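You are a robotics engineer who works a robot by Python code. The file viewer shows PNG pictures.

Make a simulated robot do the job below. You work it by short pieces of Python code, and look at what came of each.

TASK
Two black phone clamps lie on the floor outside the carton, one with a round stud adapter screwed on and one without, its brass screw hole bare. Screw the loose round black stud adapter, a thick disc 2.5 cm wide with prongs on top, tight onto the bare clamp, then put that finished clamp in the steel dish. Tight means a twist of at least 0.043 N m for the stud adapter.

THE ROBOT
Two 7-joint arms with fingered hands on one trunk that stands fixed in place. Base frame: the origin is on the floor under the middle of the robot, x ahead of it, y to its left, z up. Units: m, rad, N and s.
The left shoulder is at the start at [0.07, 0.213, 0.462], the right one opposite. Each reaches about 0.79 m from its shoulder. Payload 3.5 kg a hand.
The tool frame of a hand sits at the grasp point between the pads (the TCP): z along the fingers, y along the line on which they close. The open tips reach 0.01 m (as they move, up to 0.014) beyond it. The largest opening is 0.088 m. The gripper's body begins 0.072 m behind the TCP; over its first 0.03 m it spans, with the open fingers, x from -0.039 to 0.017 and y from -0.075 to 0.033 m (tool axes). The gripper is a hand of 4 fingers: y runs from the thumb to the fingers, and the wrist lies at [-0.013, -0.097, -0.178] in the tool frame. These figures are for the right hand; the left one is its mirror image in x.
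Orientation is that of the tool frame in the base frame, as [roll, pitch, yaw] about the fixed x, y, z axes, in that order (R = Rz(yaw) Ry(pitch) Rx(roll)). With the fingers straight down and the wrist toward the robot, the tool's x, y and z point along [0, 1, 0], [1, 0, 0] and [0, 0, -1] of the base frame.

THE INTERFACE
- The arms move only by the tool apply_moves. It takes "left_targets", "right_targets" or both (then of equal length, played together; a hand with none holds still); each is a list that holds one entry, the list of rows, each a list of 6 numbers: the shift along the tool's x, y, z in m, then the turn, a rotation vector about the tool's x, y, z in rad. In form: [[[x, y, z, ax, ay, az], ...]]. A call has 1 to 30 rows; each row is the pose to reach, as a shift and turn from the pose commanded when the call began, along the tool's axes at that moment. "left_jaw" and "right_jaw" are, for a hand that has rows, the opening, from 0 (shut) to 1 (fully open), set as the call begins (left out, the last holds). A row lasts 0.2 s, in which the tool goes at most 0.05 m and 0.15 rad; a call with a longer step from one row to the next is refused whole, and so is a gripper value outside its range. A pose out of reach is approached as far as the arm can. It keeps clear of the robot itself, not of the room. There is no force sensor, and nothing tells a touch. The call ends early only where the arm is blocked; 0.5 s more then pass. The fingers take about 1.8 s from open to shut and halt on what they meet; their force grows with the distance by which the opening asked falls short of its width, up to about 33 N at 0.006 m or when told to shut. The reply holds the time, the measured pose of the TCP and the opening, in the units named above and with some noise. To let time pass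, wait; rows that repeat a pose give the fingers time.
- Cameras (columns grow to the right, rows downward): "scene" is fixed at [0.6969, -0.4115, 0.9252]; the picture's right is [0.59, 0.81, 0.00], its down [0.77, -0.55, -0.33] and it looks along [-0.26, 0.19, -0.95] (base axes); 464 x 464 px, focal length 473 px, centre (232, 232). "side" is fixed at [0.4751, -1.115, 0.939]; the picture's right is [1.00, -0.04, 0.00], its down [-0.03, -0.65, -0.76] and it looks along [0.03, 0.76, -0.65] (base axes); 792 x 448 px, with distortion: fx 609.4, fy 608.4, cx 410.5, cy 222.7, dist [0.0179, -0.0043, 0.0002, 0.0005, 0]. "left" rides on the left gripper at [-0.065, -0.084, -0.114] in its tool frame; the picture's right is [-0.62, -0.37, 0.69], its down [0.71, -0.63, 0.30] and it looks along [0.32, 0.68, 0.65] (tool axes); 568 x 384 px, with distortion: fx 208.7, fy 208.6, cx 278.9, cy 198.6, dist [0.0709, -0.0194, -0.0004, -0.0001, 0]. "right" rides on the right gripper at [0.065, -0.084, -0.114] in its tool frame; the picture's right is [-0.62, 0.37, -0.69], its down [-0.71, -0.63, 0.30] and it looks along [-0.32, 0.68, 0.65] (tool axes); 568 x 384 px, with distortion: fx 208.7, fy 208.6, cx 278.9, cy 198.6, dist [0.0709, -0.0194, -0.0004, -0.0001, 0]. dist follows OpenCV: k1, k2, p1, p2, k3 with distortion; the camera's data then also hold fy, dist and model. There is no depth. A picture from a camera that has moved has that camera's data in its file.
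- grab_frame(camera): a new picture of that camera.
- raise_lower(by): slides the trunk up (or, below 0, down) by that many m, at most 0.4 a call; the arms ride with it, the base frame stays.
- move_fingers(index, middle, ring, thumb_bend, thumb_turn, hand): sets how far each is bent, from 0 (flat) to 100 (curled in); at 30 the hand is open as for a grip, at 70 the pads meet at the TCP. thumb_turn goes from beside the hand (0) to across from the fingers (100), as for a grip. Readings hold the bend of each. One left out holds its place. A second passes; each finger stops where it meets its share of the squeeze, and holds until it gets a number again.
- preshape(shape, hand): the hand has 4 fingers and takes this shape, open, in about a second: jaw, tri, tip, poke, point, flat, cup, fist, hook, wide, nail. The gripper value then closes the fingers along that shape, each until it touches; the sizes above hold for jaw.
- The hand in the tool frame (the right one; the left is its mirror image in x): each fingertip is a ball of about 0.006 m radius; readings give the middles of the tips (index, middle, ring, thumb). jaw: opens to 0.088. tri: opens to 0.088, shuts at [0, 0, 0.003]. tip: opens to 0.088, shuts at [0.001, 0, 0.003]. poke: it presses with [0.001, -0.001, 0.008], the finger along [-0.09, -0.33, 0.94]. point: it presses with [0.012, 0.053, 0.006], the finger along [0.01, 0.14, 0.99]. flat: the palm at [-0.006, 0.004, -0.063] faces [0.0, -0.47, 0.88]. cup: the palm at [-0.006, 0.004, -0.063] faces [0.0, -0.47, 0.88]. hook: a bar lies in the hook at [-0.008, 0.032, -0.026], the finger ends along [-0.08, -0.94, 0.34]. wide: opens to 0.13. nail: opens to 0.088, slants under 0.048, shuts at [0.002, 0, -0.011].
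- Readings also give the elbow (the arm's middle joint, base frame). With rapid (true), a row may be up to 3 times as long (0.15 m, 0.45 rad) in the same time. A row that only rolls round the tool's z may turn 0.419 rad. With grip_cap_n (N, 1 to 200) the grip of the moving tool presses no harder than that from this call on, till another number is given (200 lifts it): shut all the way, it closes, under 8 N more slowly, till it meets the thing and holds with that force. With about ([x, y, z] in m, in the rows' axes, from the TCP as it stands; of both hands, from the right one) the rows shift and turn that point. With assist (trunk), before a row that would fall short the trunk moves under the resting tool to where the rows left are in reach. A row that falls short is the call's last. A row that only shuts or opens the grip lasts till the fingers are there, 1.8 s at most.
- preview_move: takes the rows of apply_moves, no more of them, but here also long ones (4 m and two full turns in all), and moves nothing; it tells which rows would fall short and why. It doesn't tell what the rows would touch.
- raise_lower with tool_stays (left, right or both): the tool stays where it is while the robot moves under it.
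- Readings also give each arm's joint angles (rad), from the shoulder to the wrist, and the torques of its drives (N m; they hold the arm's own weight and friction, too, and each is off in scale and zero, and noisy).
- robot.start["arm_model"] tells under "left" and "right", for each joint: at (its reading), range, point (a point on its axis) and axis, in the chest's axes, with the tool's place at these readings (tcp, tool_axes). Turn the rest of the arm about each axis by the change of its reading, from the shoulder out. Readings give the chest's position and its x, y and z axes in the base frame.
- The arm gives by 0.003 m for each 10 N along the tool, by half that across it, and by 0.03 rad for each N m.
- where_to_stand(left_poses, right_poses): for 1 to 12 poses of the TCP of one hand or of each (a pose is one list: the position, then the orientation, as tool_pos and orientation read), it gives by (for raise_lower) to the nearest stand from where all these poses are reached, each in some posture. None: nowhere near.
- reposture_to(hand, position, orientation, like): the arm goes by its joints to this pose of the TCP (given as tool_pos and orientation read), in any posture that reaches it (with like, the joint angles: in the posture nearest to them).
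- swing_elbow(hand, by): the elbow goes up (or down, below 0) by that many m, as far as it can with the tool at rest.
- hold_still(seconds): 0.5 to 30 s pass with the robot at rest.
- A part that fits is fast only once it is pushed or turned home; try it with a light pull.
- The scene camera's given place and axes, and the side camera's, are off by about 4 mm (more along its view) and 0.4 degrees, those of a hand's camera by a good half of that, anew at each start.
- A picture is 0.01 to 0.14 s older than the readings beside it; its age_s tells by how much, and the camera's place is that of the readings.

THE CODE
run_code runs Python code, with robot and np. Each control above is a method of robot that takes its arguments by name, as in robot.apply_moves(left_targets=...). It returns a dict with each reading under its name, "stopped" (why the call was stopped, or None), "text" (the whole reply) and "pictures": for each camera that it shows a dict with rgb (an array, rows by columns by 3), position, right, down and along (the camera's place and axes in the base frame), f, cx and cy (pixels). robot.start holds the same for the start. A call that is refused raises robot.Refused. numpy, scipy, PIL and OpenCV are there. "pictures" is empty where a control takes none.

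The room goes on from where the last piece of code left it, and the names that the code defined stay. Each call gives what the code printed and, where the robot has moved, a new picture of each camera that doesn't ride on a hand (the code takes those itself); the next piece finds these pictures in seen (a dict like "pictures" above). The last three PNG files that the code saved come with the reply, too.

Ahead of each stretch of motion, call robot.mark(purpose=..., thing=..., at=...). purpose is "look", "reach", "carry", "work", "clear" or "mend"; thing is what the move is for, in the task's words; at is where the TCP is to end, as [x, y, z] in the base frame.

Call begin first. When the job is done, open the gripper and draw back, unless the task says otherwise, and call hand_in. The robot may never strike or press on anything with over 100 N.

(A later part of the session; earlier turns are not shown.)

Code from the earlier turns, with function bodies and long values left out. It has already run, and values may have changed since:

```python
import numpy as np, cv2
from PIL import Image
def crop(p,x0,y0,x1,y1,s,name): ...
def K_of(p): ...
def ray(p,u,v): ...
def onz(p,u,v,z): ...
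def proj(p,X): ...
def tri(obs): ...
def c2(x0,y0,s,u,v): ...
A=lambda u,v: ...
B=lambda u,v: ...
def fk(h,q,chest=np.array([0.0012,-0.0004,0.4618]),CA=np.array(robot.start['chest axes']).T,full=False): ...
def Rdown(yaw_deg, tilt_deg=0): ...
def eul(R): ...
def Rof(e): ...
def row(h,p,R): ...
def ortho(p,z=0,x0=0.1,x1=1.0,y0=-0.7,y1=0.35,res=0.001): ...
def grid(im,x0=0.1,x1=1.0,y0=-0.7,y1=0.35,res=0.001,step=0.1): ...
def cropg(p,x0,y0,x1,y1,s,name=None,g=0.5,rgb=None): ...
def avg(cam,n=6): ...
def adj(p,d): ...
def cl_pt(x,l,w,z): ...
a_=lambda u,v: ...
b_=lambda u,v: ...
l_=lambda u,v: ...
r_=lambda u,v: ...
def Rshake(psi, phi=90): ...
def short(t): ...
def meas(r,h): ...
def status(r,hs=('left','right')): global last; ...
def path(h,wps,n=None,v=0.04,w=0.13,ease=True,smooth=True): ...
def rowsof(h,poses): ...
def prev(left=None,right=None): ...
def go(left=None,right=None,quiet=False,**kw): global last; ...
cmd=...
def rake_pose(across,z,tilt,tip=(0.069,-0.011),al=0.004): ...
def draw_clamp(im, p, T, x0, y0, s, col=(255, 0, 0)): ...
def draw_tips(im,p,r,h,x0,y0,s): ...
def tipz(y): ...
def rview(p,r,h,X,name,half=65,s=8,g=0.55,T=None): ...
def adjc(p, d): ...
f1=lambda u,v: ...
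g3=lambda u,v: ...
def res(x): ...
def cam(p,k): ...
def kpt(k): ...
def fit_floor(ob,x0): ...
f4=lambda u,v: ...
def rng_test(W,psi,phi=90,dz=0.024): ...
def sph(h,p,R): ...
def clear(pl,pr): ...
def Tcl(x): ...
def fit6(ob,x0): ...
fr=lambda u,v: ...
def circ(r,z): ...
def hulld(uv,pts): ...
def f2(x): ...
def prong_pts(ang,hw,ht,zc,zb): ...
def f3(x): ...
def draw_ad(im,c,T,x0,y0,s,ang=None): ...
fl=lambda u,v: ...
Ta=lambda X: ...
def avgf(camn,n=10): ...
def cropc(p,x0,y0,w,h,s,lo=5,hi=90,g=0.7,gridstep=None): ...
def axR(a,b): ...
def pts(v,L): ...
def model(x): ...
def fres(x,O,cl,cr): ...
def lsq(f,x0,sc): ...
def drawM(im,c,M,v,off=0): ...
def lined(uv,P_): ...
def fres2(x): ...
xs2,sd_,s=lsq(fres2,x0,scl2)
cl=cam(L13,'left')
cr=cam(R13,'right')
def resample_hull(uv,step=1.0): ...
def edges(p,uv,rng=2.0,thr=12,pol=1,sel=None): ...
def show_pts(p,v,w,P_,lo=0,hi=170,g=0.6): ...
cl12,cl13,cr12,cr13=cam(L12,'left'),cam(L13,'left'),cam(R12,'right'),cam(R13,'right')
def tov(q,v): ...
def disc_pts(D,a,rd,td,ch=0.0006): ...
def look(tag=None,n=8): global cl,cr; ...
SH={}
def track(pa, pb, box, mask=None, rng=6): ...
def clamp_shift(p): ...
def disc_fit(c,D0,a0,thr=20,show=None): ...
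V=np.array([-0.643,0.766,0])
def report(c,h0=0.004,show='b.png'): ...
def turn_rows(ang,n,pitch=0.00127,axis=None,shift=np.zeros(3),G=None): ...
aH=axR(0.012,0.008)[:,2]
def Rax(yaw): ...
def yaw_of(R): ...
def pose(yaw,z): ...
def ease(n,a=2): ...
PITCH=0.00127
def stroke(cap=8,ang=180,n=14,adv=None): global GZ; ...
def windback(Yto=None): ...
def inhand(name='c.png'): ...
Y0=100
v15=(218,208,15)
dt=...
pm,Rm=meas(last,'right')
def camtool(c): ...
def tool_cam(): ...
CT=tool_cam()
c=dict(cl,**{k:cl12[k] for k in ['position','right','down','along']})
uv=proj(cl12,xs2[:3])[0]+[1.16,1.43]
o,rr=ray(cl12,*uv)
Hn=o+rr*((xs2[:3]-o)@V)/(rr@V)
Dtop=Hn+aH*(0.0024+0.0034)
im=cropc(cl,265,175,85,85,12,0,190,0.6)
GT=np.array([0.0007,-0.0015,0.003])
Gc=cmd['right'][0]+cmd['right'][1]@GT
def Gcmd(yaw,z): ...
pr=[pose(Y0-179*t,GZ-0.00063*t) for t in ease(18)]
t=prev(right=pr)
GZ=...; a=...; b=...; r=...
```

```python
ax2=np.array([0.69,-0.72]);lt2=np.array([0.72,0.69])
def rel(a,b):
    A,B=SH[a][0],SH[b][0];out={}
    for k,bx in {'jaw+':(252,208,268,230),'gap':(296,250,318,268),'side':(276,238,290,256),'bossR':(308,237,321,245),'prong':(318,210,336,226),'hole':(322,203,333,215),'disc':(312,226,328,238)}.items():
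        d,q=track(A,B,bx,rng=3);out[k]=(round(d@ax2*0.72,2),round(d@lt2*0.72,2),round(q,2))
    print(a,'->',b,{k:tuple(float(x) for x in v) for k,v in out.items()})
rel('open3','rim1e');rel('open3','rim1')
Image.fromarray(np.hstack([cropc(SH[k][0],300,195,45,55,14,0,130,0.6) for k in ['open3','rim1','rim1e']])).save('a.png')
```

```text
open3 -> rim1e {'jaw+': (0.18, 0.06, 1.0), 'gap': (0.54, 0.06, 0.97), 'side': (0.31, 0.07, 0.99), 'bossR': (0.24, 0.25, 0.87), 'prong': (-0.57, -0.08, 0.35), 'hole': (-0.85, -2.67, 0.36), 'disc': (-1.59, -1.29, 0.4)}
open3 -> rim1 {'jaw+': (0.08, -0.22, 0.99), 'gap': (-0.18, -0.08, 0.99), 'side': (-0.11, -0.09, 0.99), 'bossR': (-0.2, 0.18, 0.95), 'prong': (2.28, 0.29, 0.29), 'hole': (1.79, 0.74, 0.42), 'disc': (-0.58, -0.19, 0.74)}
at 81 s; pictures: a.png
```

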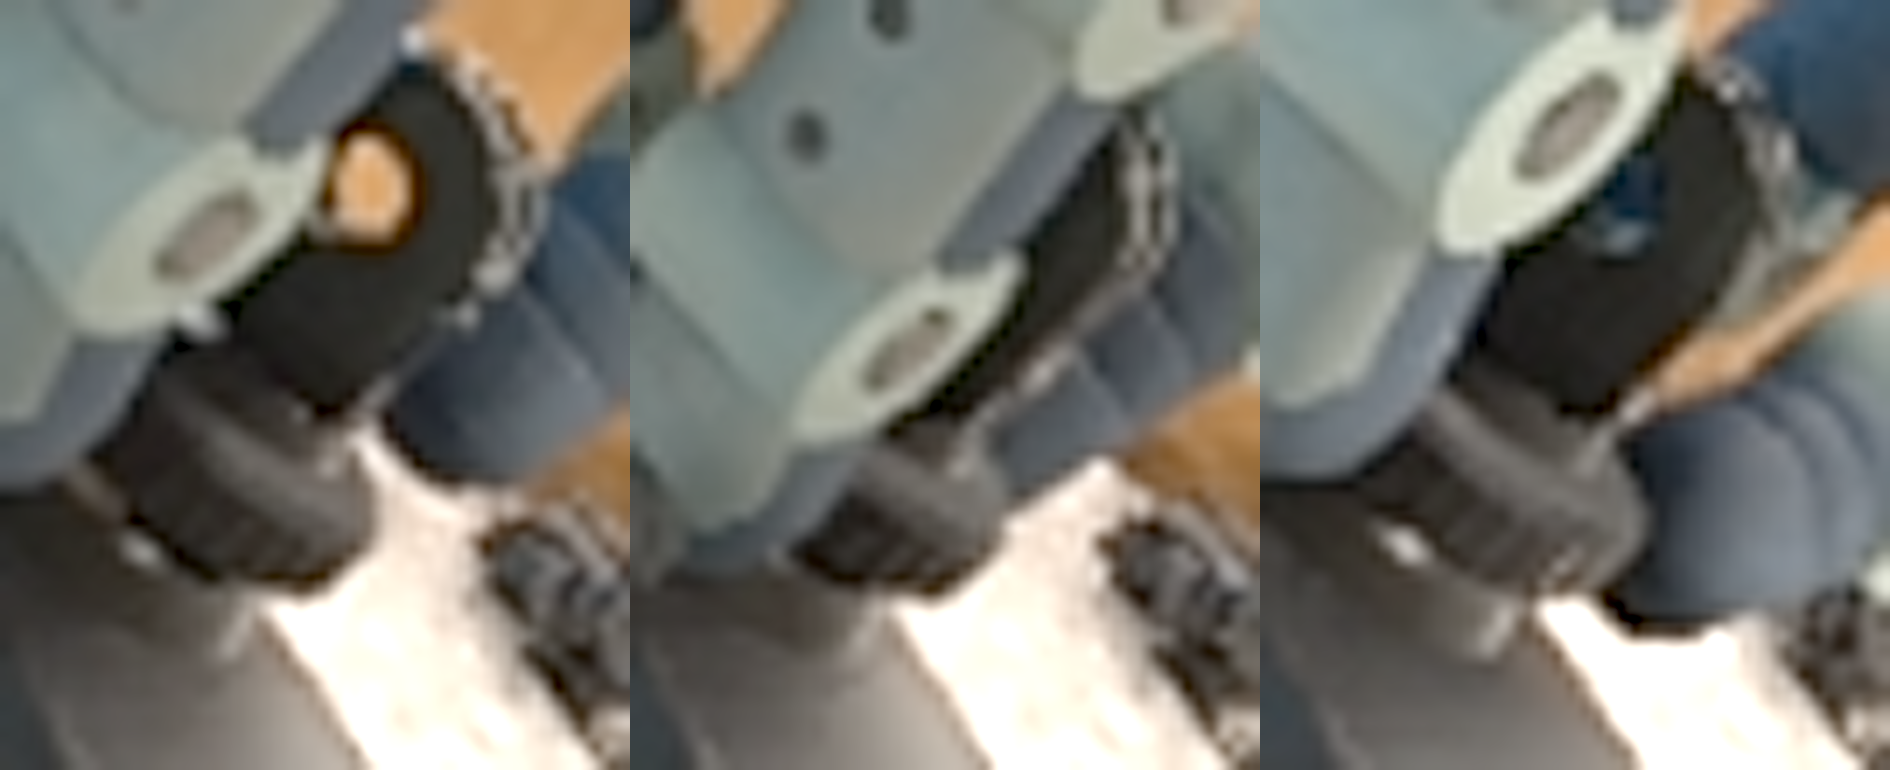

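```python
Yc=yaw_of(cmd['right'][1])
pr=[pose(Yc-20*t,GZ-0.00007*t) for t in (0.3,0.7,1)];t=prev(right=pr);print(short(t))
if t.startswith('every'):
    robot.mark(purpose='work',thing='stud adapter',at=[float(x) for x in pr[-1][0]])
    r=go(right=pr);status(r,['left']);GZ-=0.00007
    look('rim1f');print(clamp_shift(cl))
    a=cropc(cl,265,170,95,95,10,0,190,0.6);b=cropc(cr,220,185,95,95,10,3,130,0.6);Image.fromarray(np.hstack([a,b])).save('c.png')
```

```text
every row is in reach
t 81.5 stopped None
  right pos [ 0.4673 -0.1721  0.1344] err mm [0.3 1.5 1.3] rot err [0.0045 0.0017 0.001 ] open 0.0185 bend [63.0, 64.0, 100.0, 58.0, 100.0]
    q [1.986, -0.19, 0.504, 1.515, 1.171, -0.571, 1.529] tau [20.99, 1.03, 0.44, -3.77, 1.3, 0.15, 0.16] 
    tips [[0.0072, 0.013, 0.003], [-0.0074, 0.0133, 0.0029], [-0.0209, -0.0037, -0.0544], [0.0003, -0.0184, 0.0019]]
t 81.5 stopped None
  left pos [ 0.4721 -0.1661  0.1091] err mm [ 1.1 -0.2  1.1] rot err [ 0.0035  0.0014 -0.0012] open 0.0652 bend [45.0, 45.0, 100.0, 36.0, 99.0]
    q [1.026, 0.058, 0.803, 1.215, -1.016, 0.377, -0.3] tau [12.16, -0.85, 3.84, 0.83, -1.23, -0.04, -0.04] 
    tips [[-0.007, 0.0329, 0.0037], [0.0065, 0.0325, 0.0042], [0.0209, -0.004, -0.0549], [0.0007, -0.0411, 0.0032]]
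{'jaw+': array([0.86, 1.  ]), 'gap': array([1.82, 1.48]), 'corner-': array([0.87, 1.72]), 'boss': array([-5.32, -9.28])}
at 81 s; pictures: scene, side, a.png, c.png
```

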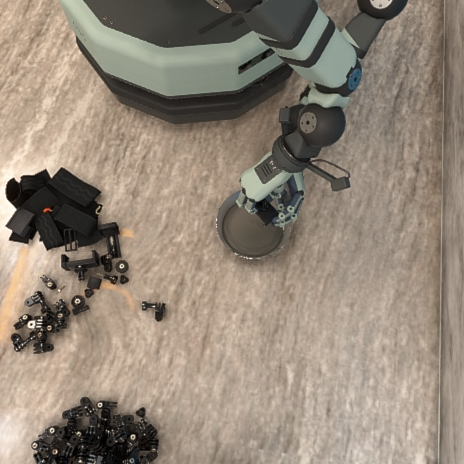

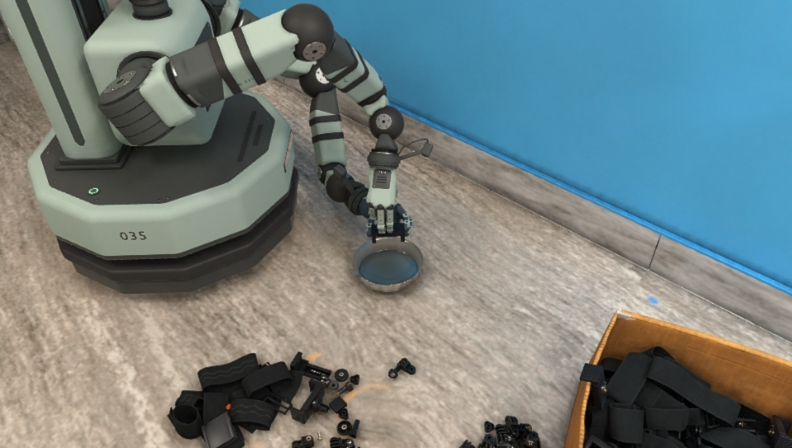

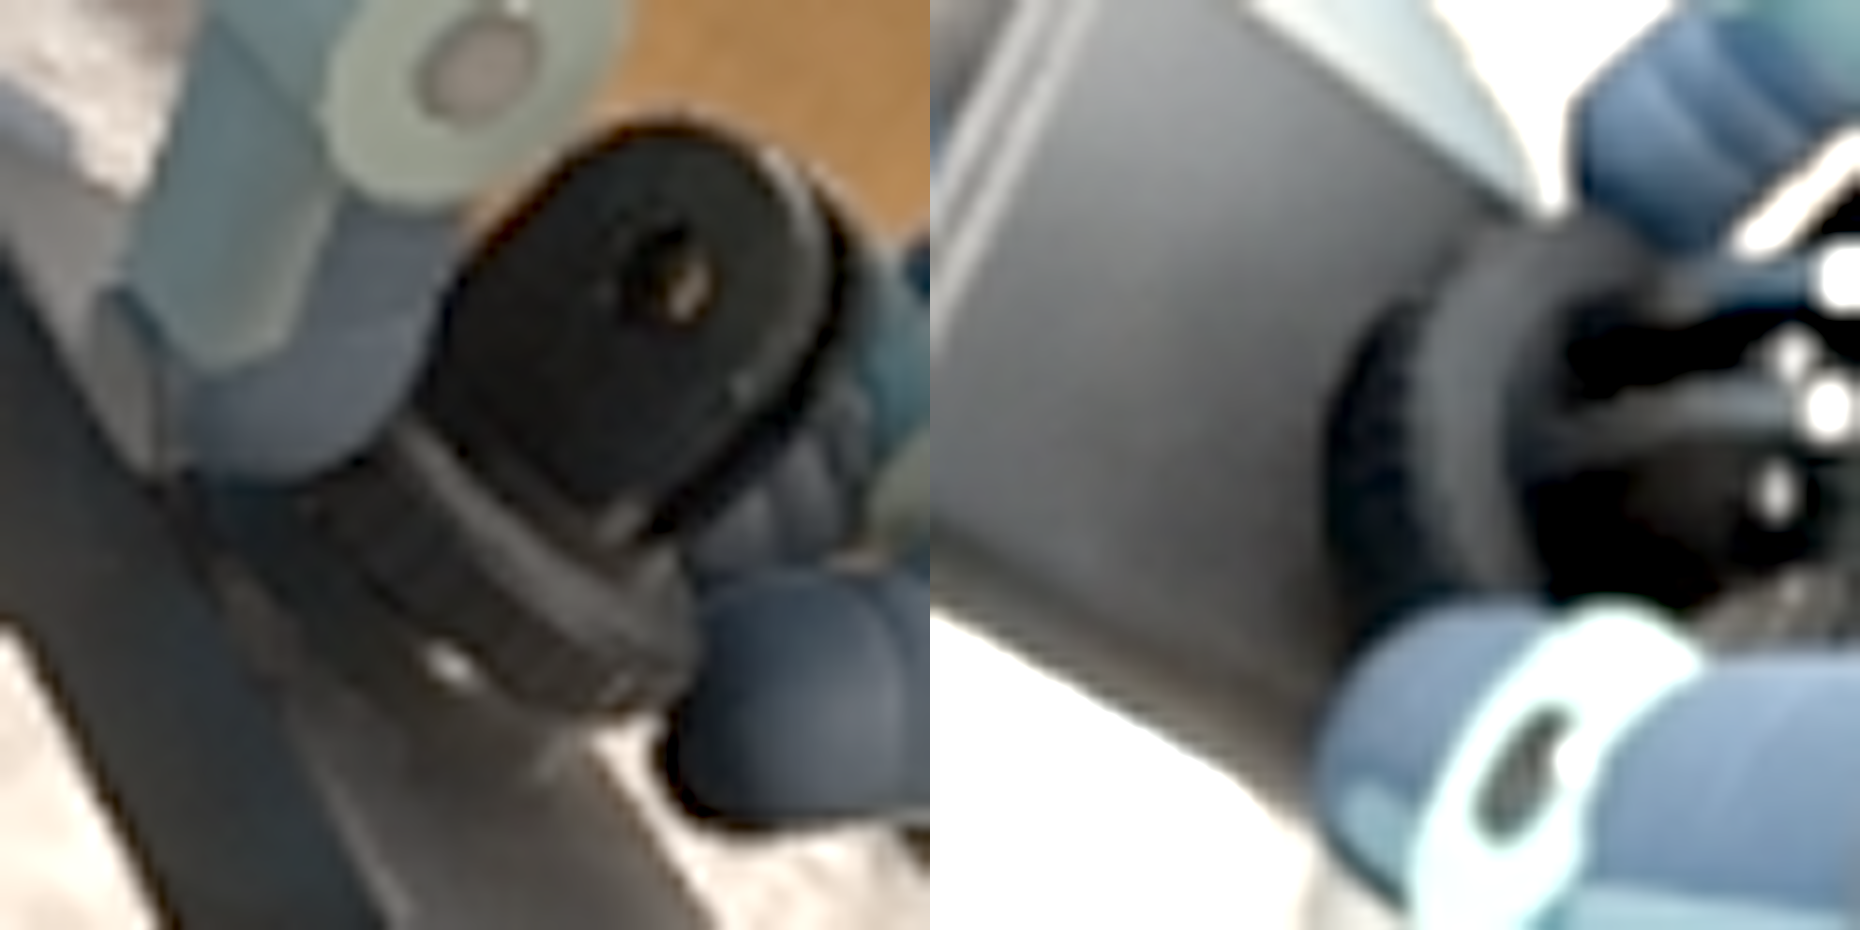

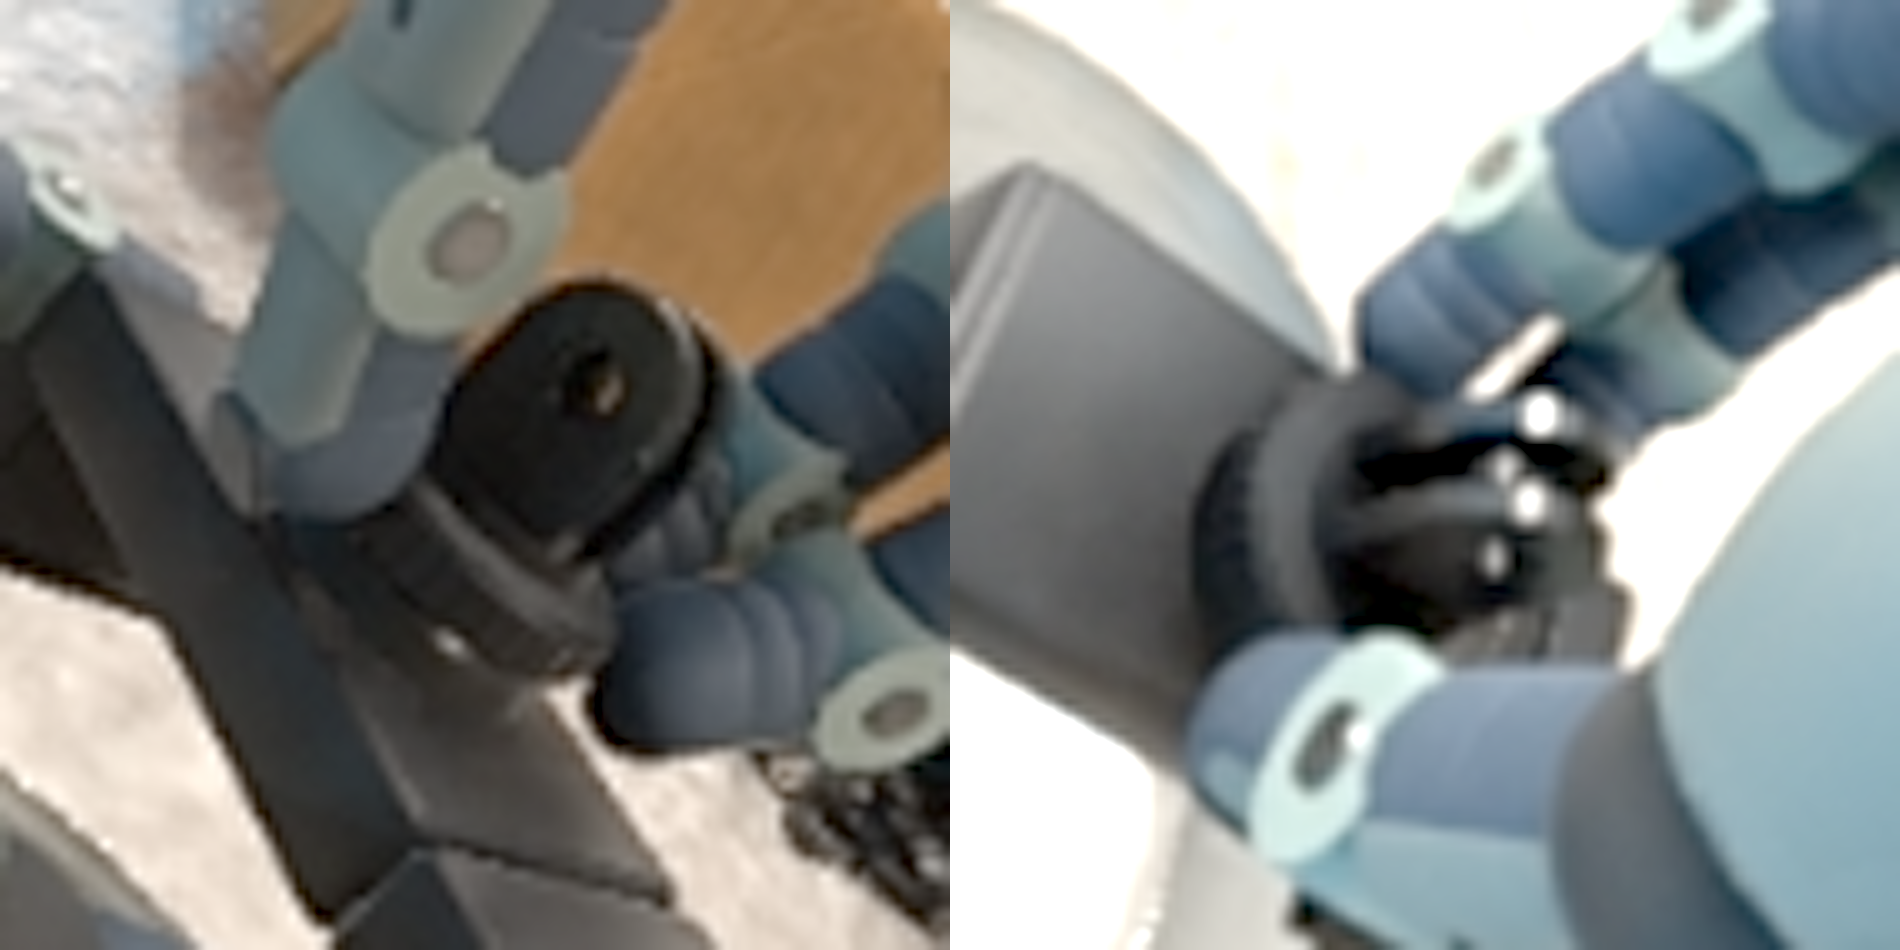

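```python
def rowsof(h,poses):
    out=[];pv=np.zeros(3)
    for p,R in poses:
        rw=np.array(row(h,p,R));a=np.linalg.norm(rw[3:])
        if a>1e-6:
            alt=rw[3:]*(1-2*np.pi/a)
            if np.linalg.norm(alt-pv)<np.linalg.norm(rw[3:]-pv): rw[3:]=alt
        pv=rw[3:].copy();out.append([float(v) for v in rw])
    return [out]
def windback(jaw=0.41):
    Yc=yaw_of(cmd['right'][1]);n=int(np.ceil((Y0-Yc)/18))+2
    pr=[pose(Yc,GZ)]*2+[pose(Yc+(Y0-Yc)*t,GZ) for t in ease(n)]
    t=prev(right=pr);assert t.startswith('every'),t
    robot.mark(purpose='reach',thing='stud adapter',at=[float(x) for x in pr[-1][0]])
    return go(right=pr,right_jaw=jaw,quiet=True)
def grip(cap):
    r=go(right=[cmd['right']],right_jaw=0.0,grip_cap_n=cap,quiet=True)
    print('closed t',r['clock'],r['right_opening'],r['right_fingertips']);return r
def turn(ang,n,k=0.75):
    global GZ
    Yc=yaw_of(cmd['right'][1]);adv=k*PITCH*ang/360
    pr=[pose(Yc-ang*t,GZ-adv*t) for t in ease(n)];t=prev(right=pr);assert t.startswith('every'),t
    robot.mark(purpose='work',thing='stud adapter',at=[float(x) for x in pr[-1][0]])
    r=go(right=pr);status(r,['left']);GZ-=adv;return r
def pair(k): return np.hstack([cropc(SH[k][0],275,180,75,75,9,0,190,0.6),cropc(SH[k][1],225,195,75,75,9,3,130,0.6)])
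windback();r=grip(8);look('rim2')
assert 0.015<r['right_opening']<0.024
turn(199,19);look('rim2e');print(clamp_shift(cl))
Image.fromarray(np.vstack([pair('rim2'),pair('rim2e')])).save('a.png')
```

```text
closed t 87.6 0.019 [[0.0073, 0.0154, 0.0029], [-0.0072, 0.0139, 0.0032], [-0.0207, -0.0057, -0.0501], [0.0001, -0.017, 0.0025]]
t 91.8 stopped None
  right pos [ 0.4671 -0.1724  0.1342] err mm [0.1 1.2 1.6] rot err [ 0.0035  0.0019 -0.0009] open 0.0165 bend [63.0, 63.0, 100.0, 61.0, 100.0]
    q [1.983, -0.19, 0.506, 1.518, 1.171, -0.565, 1.536] tau [20.4, 1.61, 0.52, -3.22, 1.42, 0.02, 0.24] 
    tips [[0.0079, 0.0137, 0.0024], [-0.0083, 0.0127, 0.0036], [-0.0218, -0.0042, -0.0553], [-0.004, -0.0167, 0.0018]]
t 91.8 stopped None
  left pos [ 0.4719 -0.1661  0.1089] err mm [ 0.9 -0.2  0.9] rot err [ 0.0027 -0.0006 -0.004 ] open 0.0653 bend [45.0, 45.0, 100.0, 36.0, 99.0]
    q [1.025, 0.058, 0.803, 1.211, -1.016, 0.374, -0.298] tau [12.53, -0.12, 3.97, 0.27, -1.43, 0.16, -0.03] 
    tips [[-0.007, 0.0329, 0.0037], [0.0065, 0.0325, 0.0042], [0.0209, -0.004, -0.0549], [0.0015, -0.0407, 0.0029]]
{'jaw+': array([1.18, 0.94]), 'gap': array([1.99, 1.7 ]), 'corner-': array([0.6 , 2.69]), 'boss': array([-1.5 , -3.62])}
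at 92 s; pictures: scene, side, a.png
```

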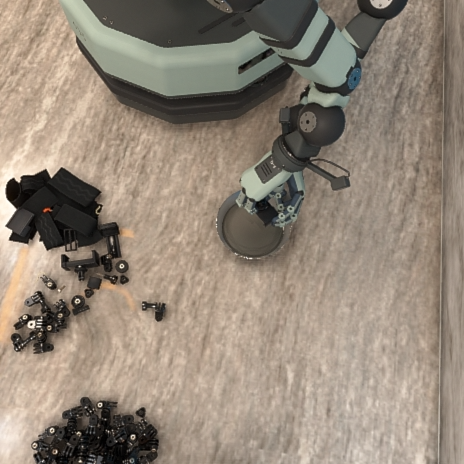

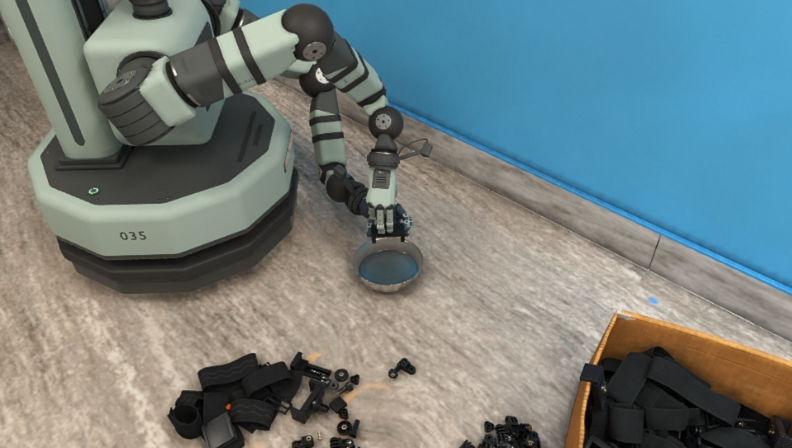

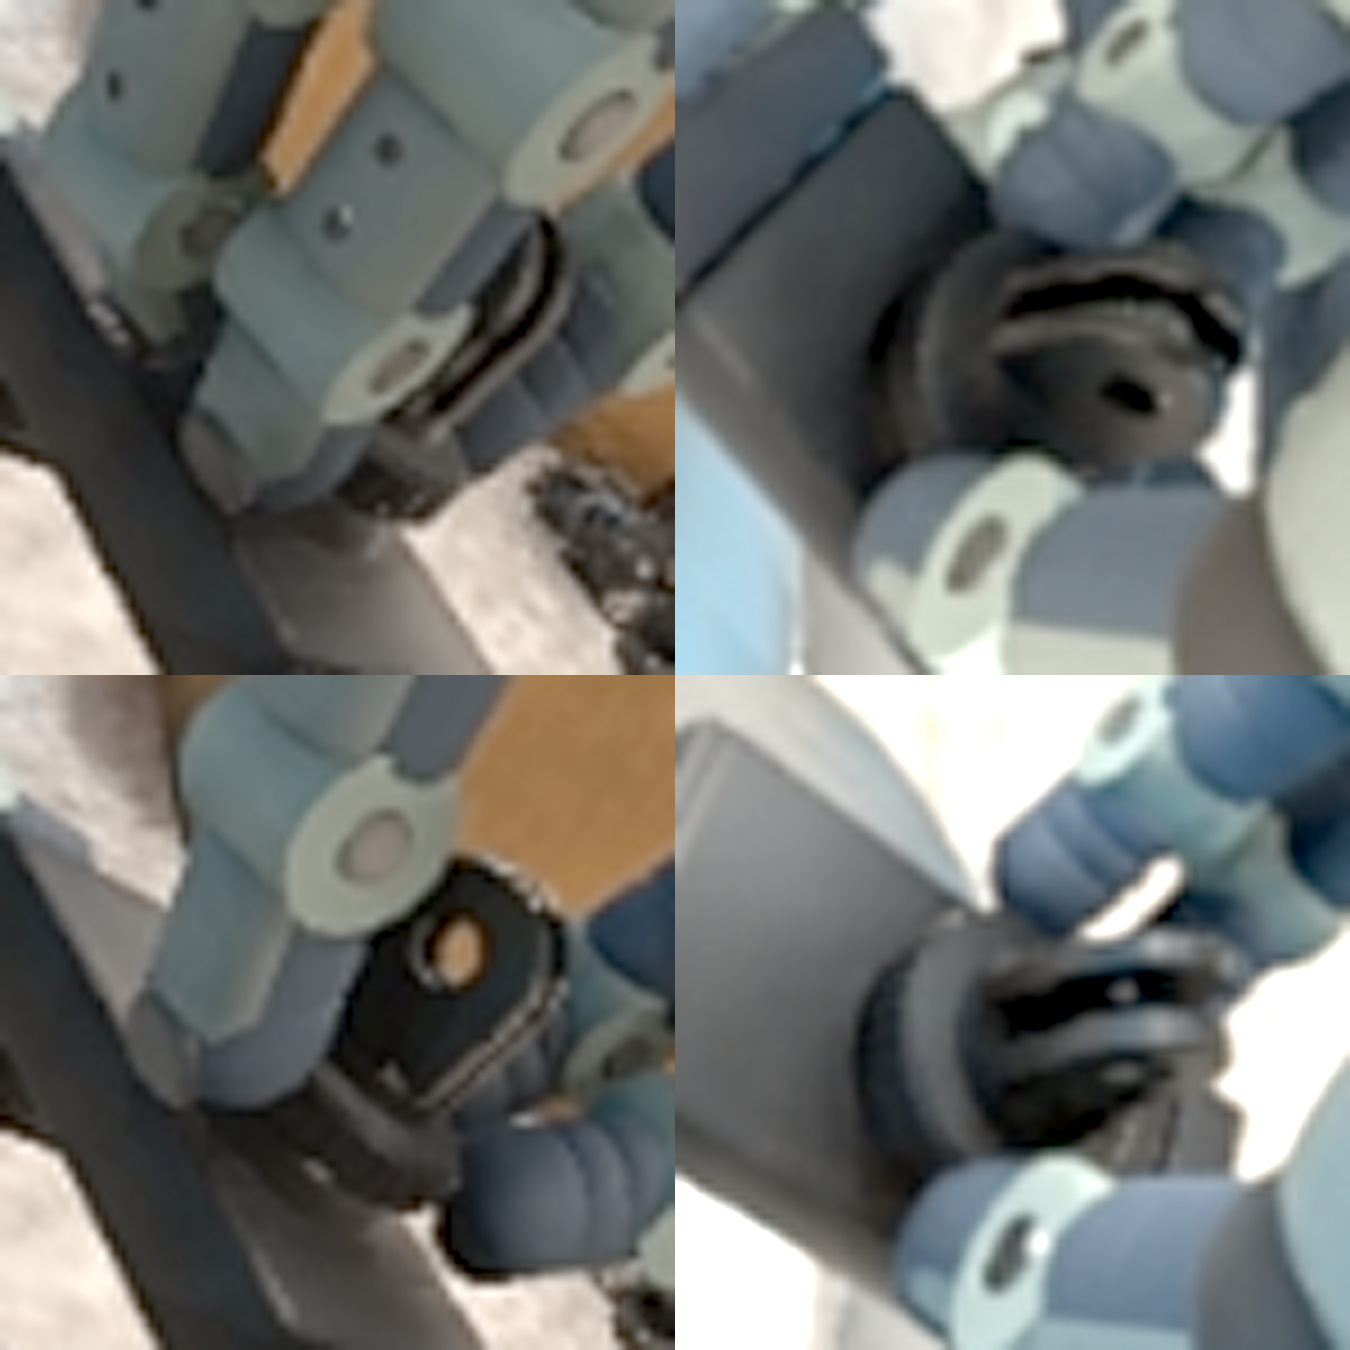

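```python
rs=[last]+[robot.hold_still(seconds=0.5) for i in range(3)]
TAU_R=np.array([q['right_joint torques'] for q in rs]);TAU_L=np.array([q['left_joint torques'] for q in rs])
print(TAU_R,TAU_L,sep='\n');status(rs[-1])
look('tight1',12)
Image.fromarray(np.hstack([cropc(SH[k][0],290,212,45,42,20,0,110,0.6) for k in ['rim1f','tight1']])).save('a.png')
Image.fromarray(np.hstack([cropc(SH[k][1],235,210,45,48,20,0,80,0.6) for k in ['rim1f','tight1']])).save('b.png')
print('left axes',fk('left',last['left_joint angles'],full=True)[3][:,2]);print('right axes',fk('right',last['right_joint angles'],full=True)[3][:,2])
```

```text
[[20.4   1.61  0.52 -3.22  1.42  0.02  0.24]
 [21.88  1.69  0.49 -3.27  1.23  0.28  0.26]
 [21.53  1.61  0.4  -3.72  1.23  0.3   0.3 ]
 [21.64  1.53  0.37 -3.69  1.23  0.31  0.31]]
[[12.53 -0.12  3.97  0.27 -1.43  0.16 -0.03]
 [12.54 -1.18  4.15  0.69 -1.48 -0.04  0.05]
 [11.85 -0.89  4.01  1.08 -1.47 -0.16 -0.07]
 [12.1  -0.99  4.11  0.68 -1.5  -0.13 -0.05]]
t 93.3 stopped None
  left pos [ 0.4721 -0.1662  0.1089] err mm [ 1.1 -0.3  0.9] rot err [ 0.0027 -0.0006 -0.006 ] open 0.0654 bend [45.0, 45.0, 100.0, 36.0, 99.0]
    q [1.026, 0.058, 0.803, 1.211, -1.014, 0.372, -0.295] tau [12.1, -0.99, 4.11, 0.68, -1.5, -0.13, -0.05] 
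    tips [[-0.007, 0.0329, 0.0037], [0.0065, 0.0325, 0.0042], [0.0209, -0.004, -0.0549], [0.0015, -0.0407, 0.0029]]
  right pos [ 0.4669 -0.1725  0.1342] err mm [-0.1  1.1  1.6] rot err [0.0053 0.0006 0.001 ] open 0.0164 bend [63.0, 64.0, 100.0, 61.0, 100.0]
    q [1.984, -0.19, 0.506, 1.522, 1.169, -0.564, 1.534] tau [21.64, 1.53, 0.37, -3.69, 1.23, 0.31, 0.31] 
    tips [[0.0069, 0.014, 0.0032], [-0.0083, 0.0127, 0.0036], [-0.0218, -0.0042, -0.0553], [-0.0017, -0.0159, 0.0023]]
left axes [ 0.      0.8552  0.5174 -0.5945 -0.2676  0.9579  0.0004]
right axes [ 0.     -0.9159  0.3943  0.3777 -0.4347  0.6048 -0.7963]
at 93 s; pictures: scene, side, a.png, b.png
```

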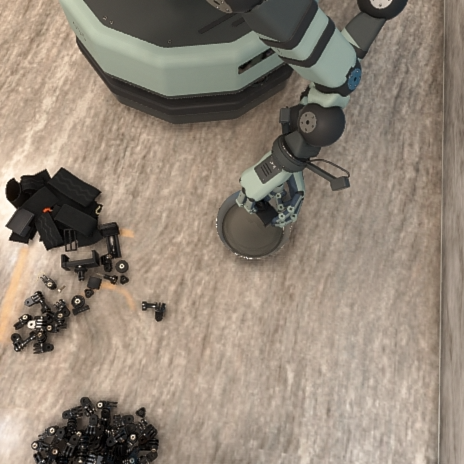

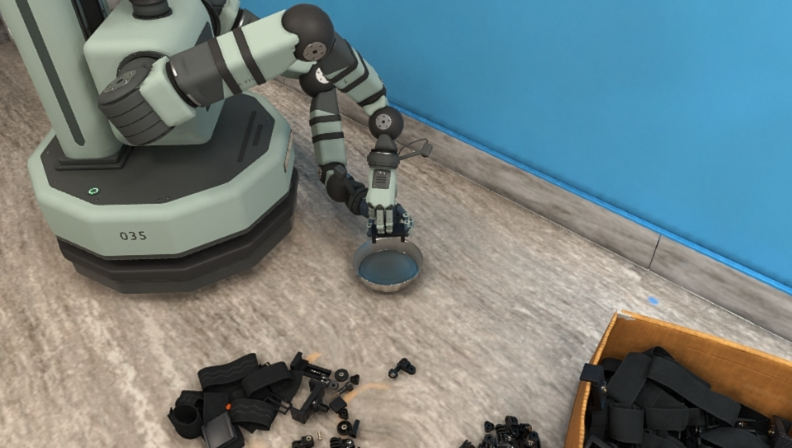

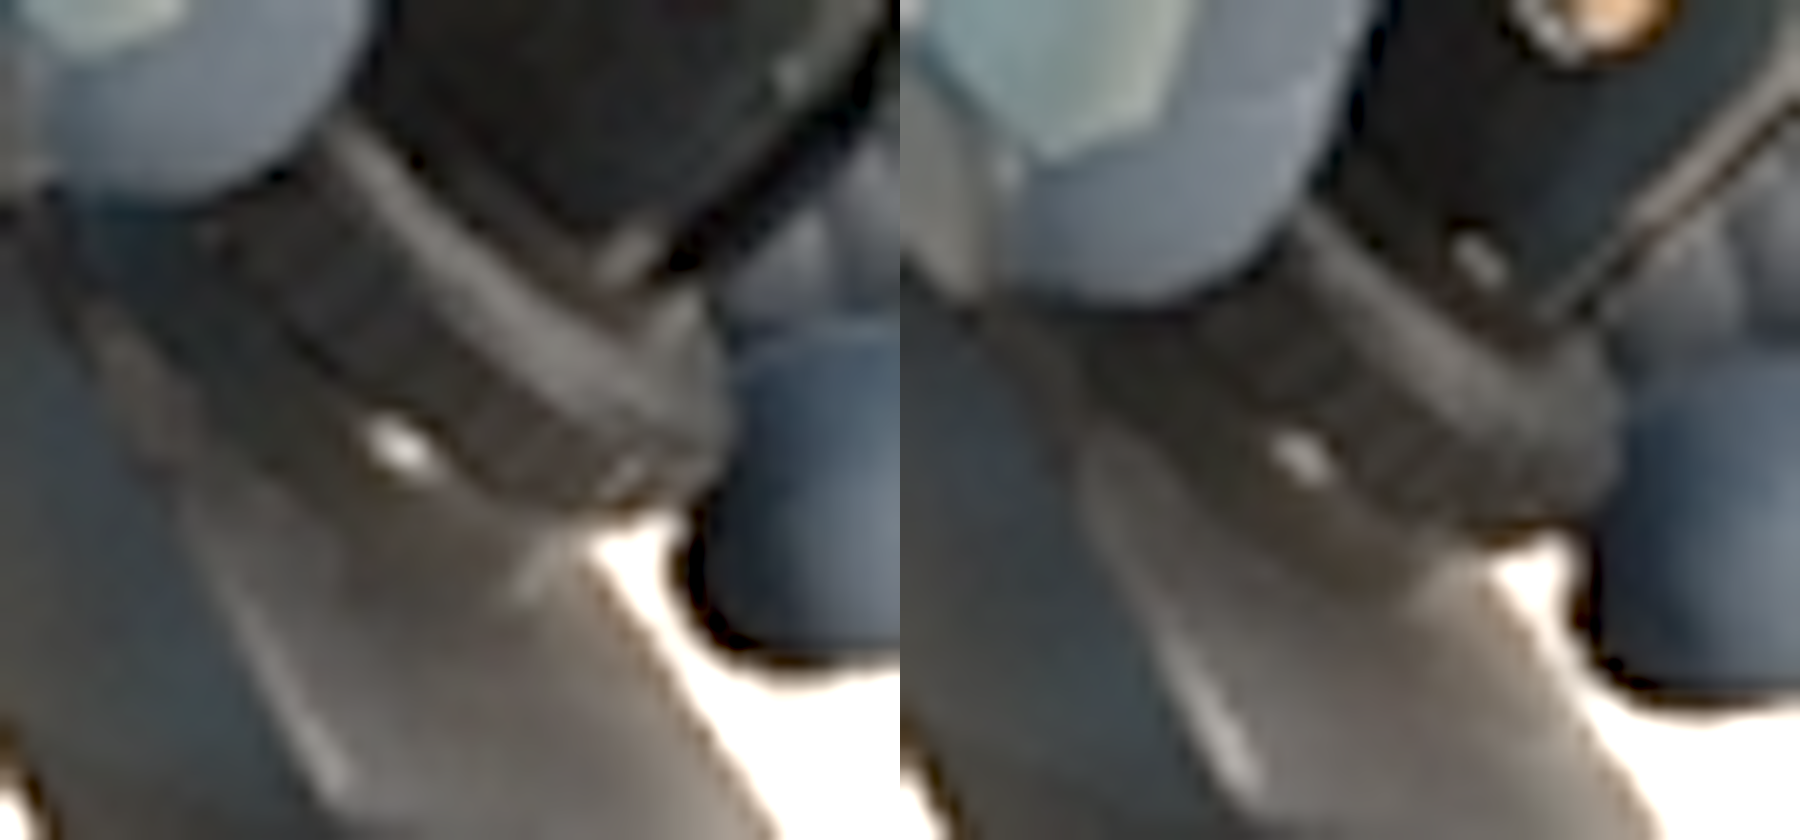

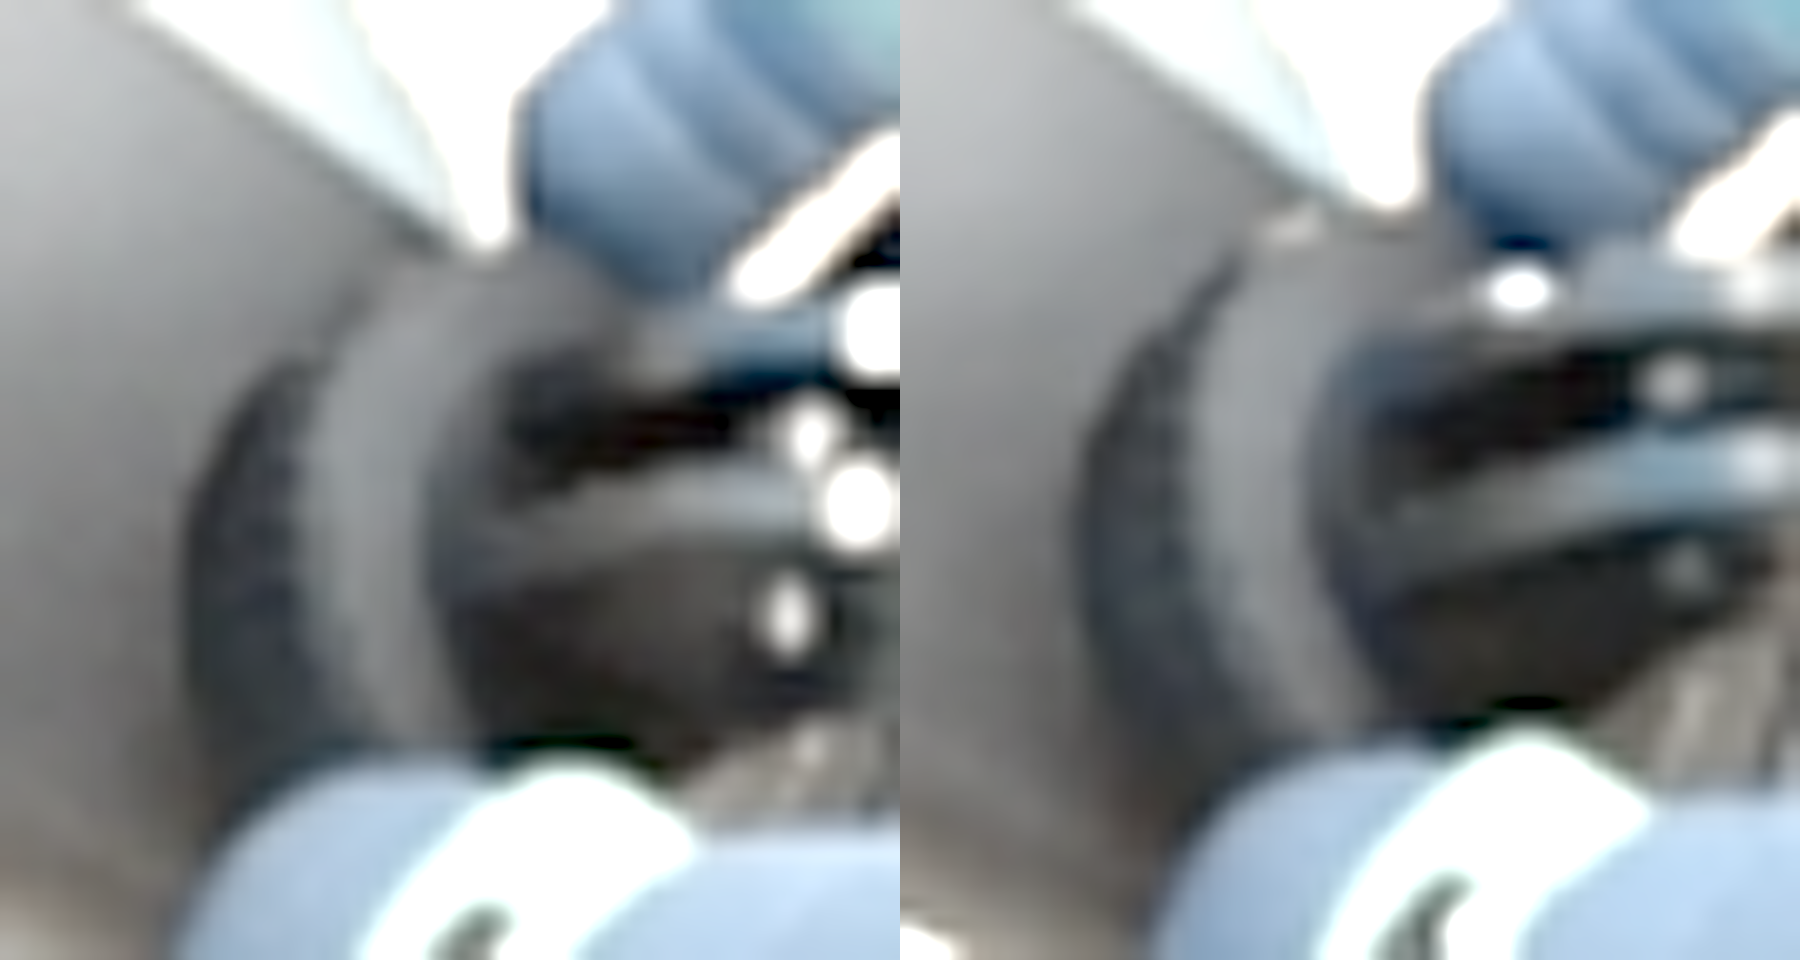

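```python
Y0=15
GT=np.array([0.0007,-0.0010,0.003])
windback();status(last);look('open5',12);report(cl,0.001);print(clamp_shift(cl))
Image.fromarray(cropc(cl,280,200,60,55,17,0,130,0.6)).save('c.png')
```

```text
t 97.0 stopped None
  left pos [ 0.4719 -0.1659  0.1088] err mm [0.9 0.  0.8] rot err [ 0.0028  0.     -0.    ] open 0.0661 bend [45.0, 45.0, 100.0, 36.0, 99.0]
    q [1.026, 0.058, 0.803, 1.215, -1.018, 0.375, -0.3] tau [12.28, -1.21, 4.43, 0.38, -1.34, 0.01, -0.04] 
    tips [[-0.007, 0.0329, 0.0037], [0.0081, 0.0328, 0.0042], [0.0209, -0.004, -0.0549], [0.0, -0.0411, 0.0025]]
  right pos [ 0.4683 -0.1732  0.1332] err mm [-0.4 -1.1  0.6] rot err [-0.0006  0.0008  0.0024] open 0.0358 bend [54.0, 53.0, 95.0, 54.0, 100.0]
    q [2.239, 0.264, 0.178, 2.145, 0.052, 0.489, -0.443] tau [18.55, -0.46, 1.62, -1.66, -0.56, 0.27, -0.01] 
    tips [[0.0071, 0.024, 0.0031], [-0.0079, 0.0245, 0.0038], [-0.0208, -0.0063, -0.0468], [0.0, -0.025, 0.003]]
clamp shift px [2.05 1.36] | hole moved mm lat -1.72 up 0.35 | disc-hole lat -0.12 up 1.00 | tilt lat -0.017 toward -0.001
{'jaw+': array([1.32, 1.24]), 'gap': array([2.82, 1.08]), 'corner-': array([2.  , 1.76]), 'boss': array([ 5.29, -4.48])}
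at 97 s; pictures: scene, side, a.png, b.png, c.png
```

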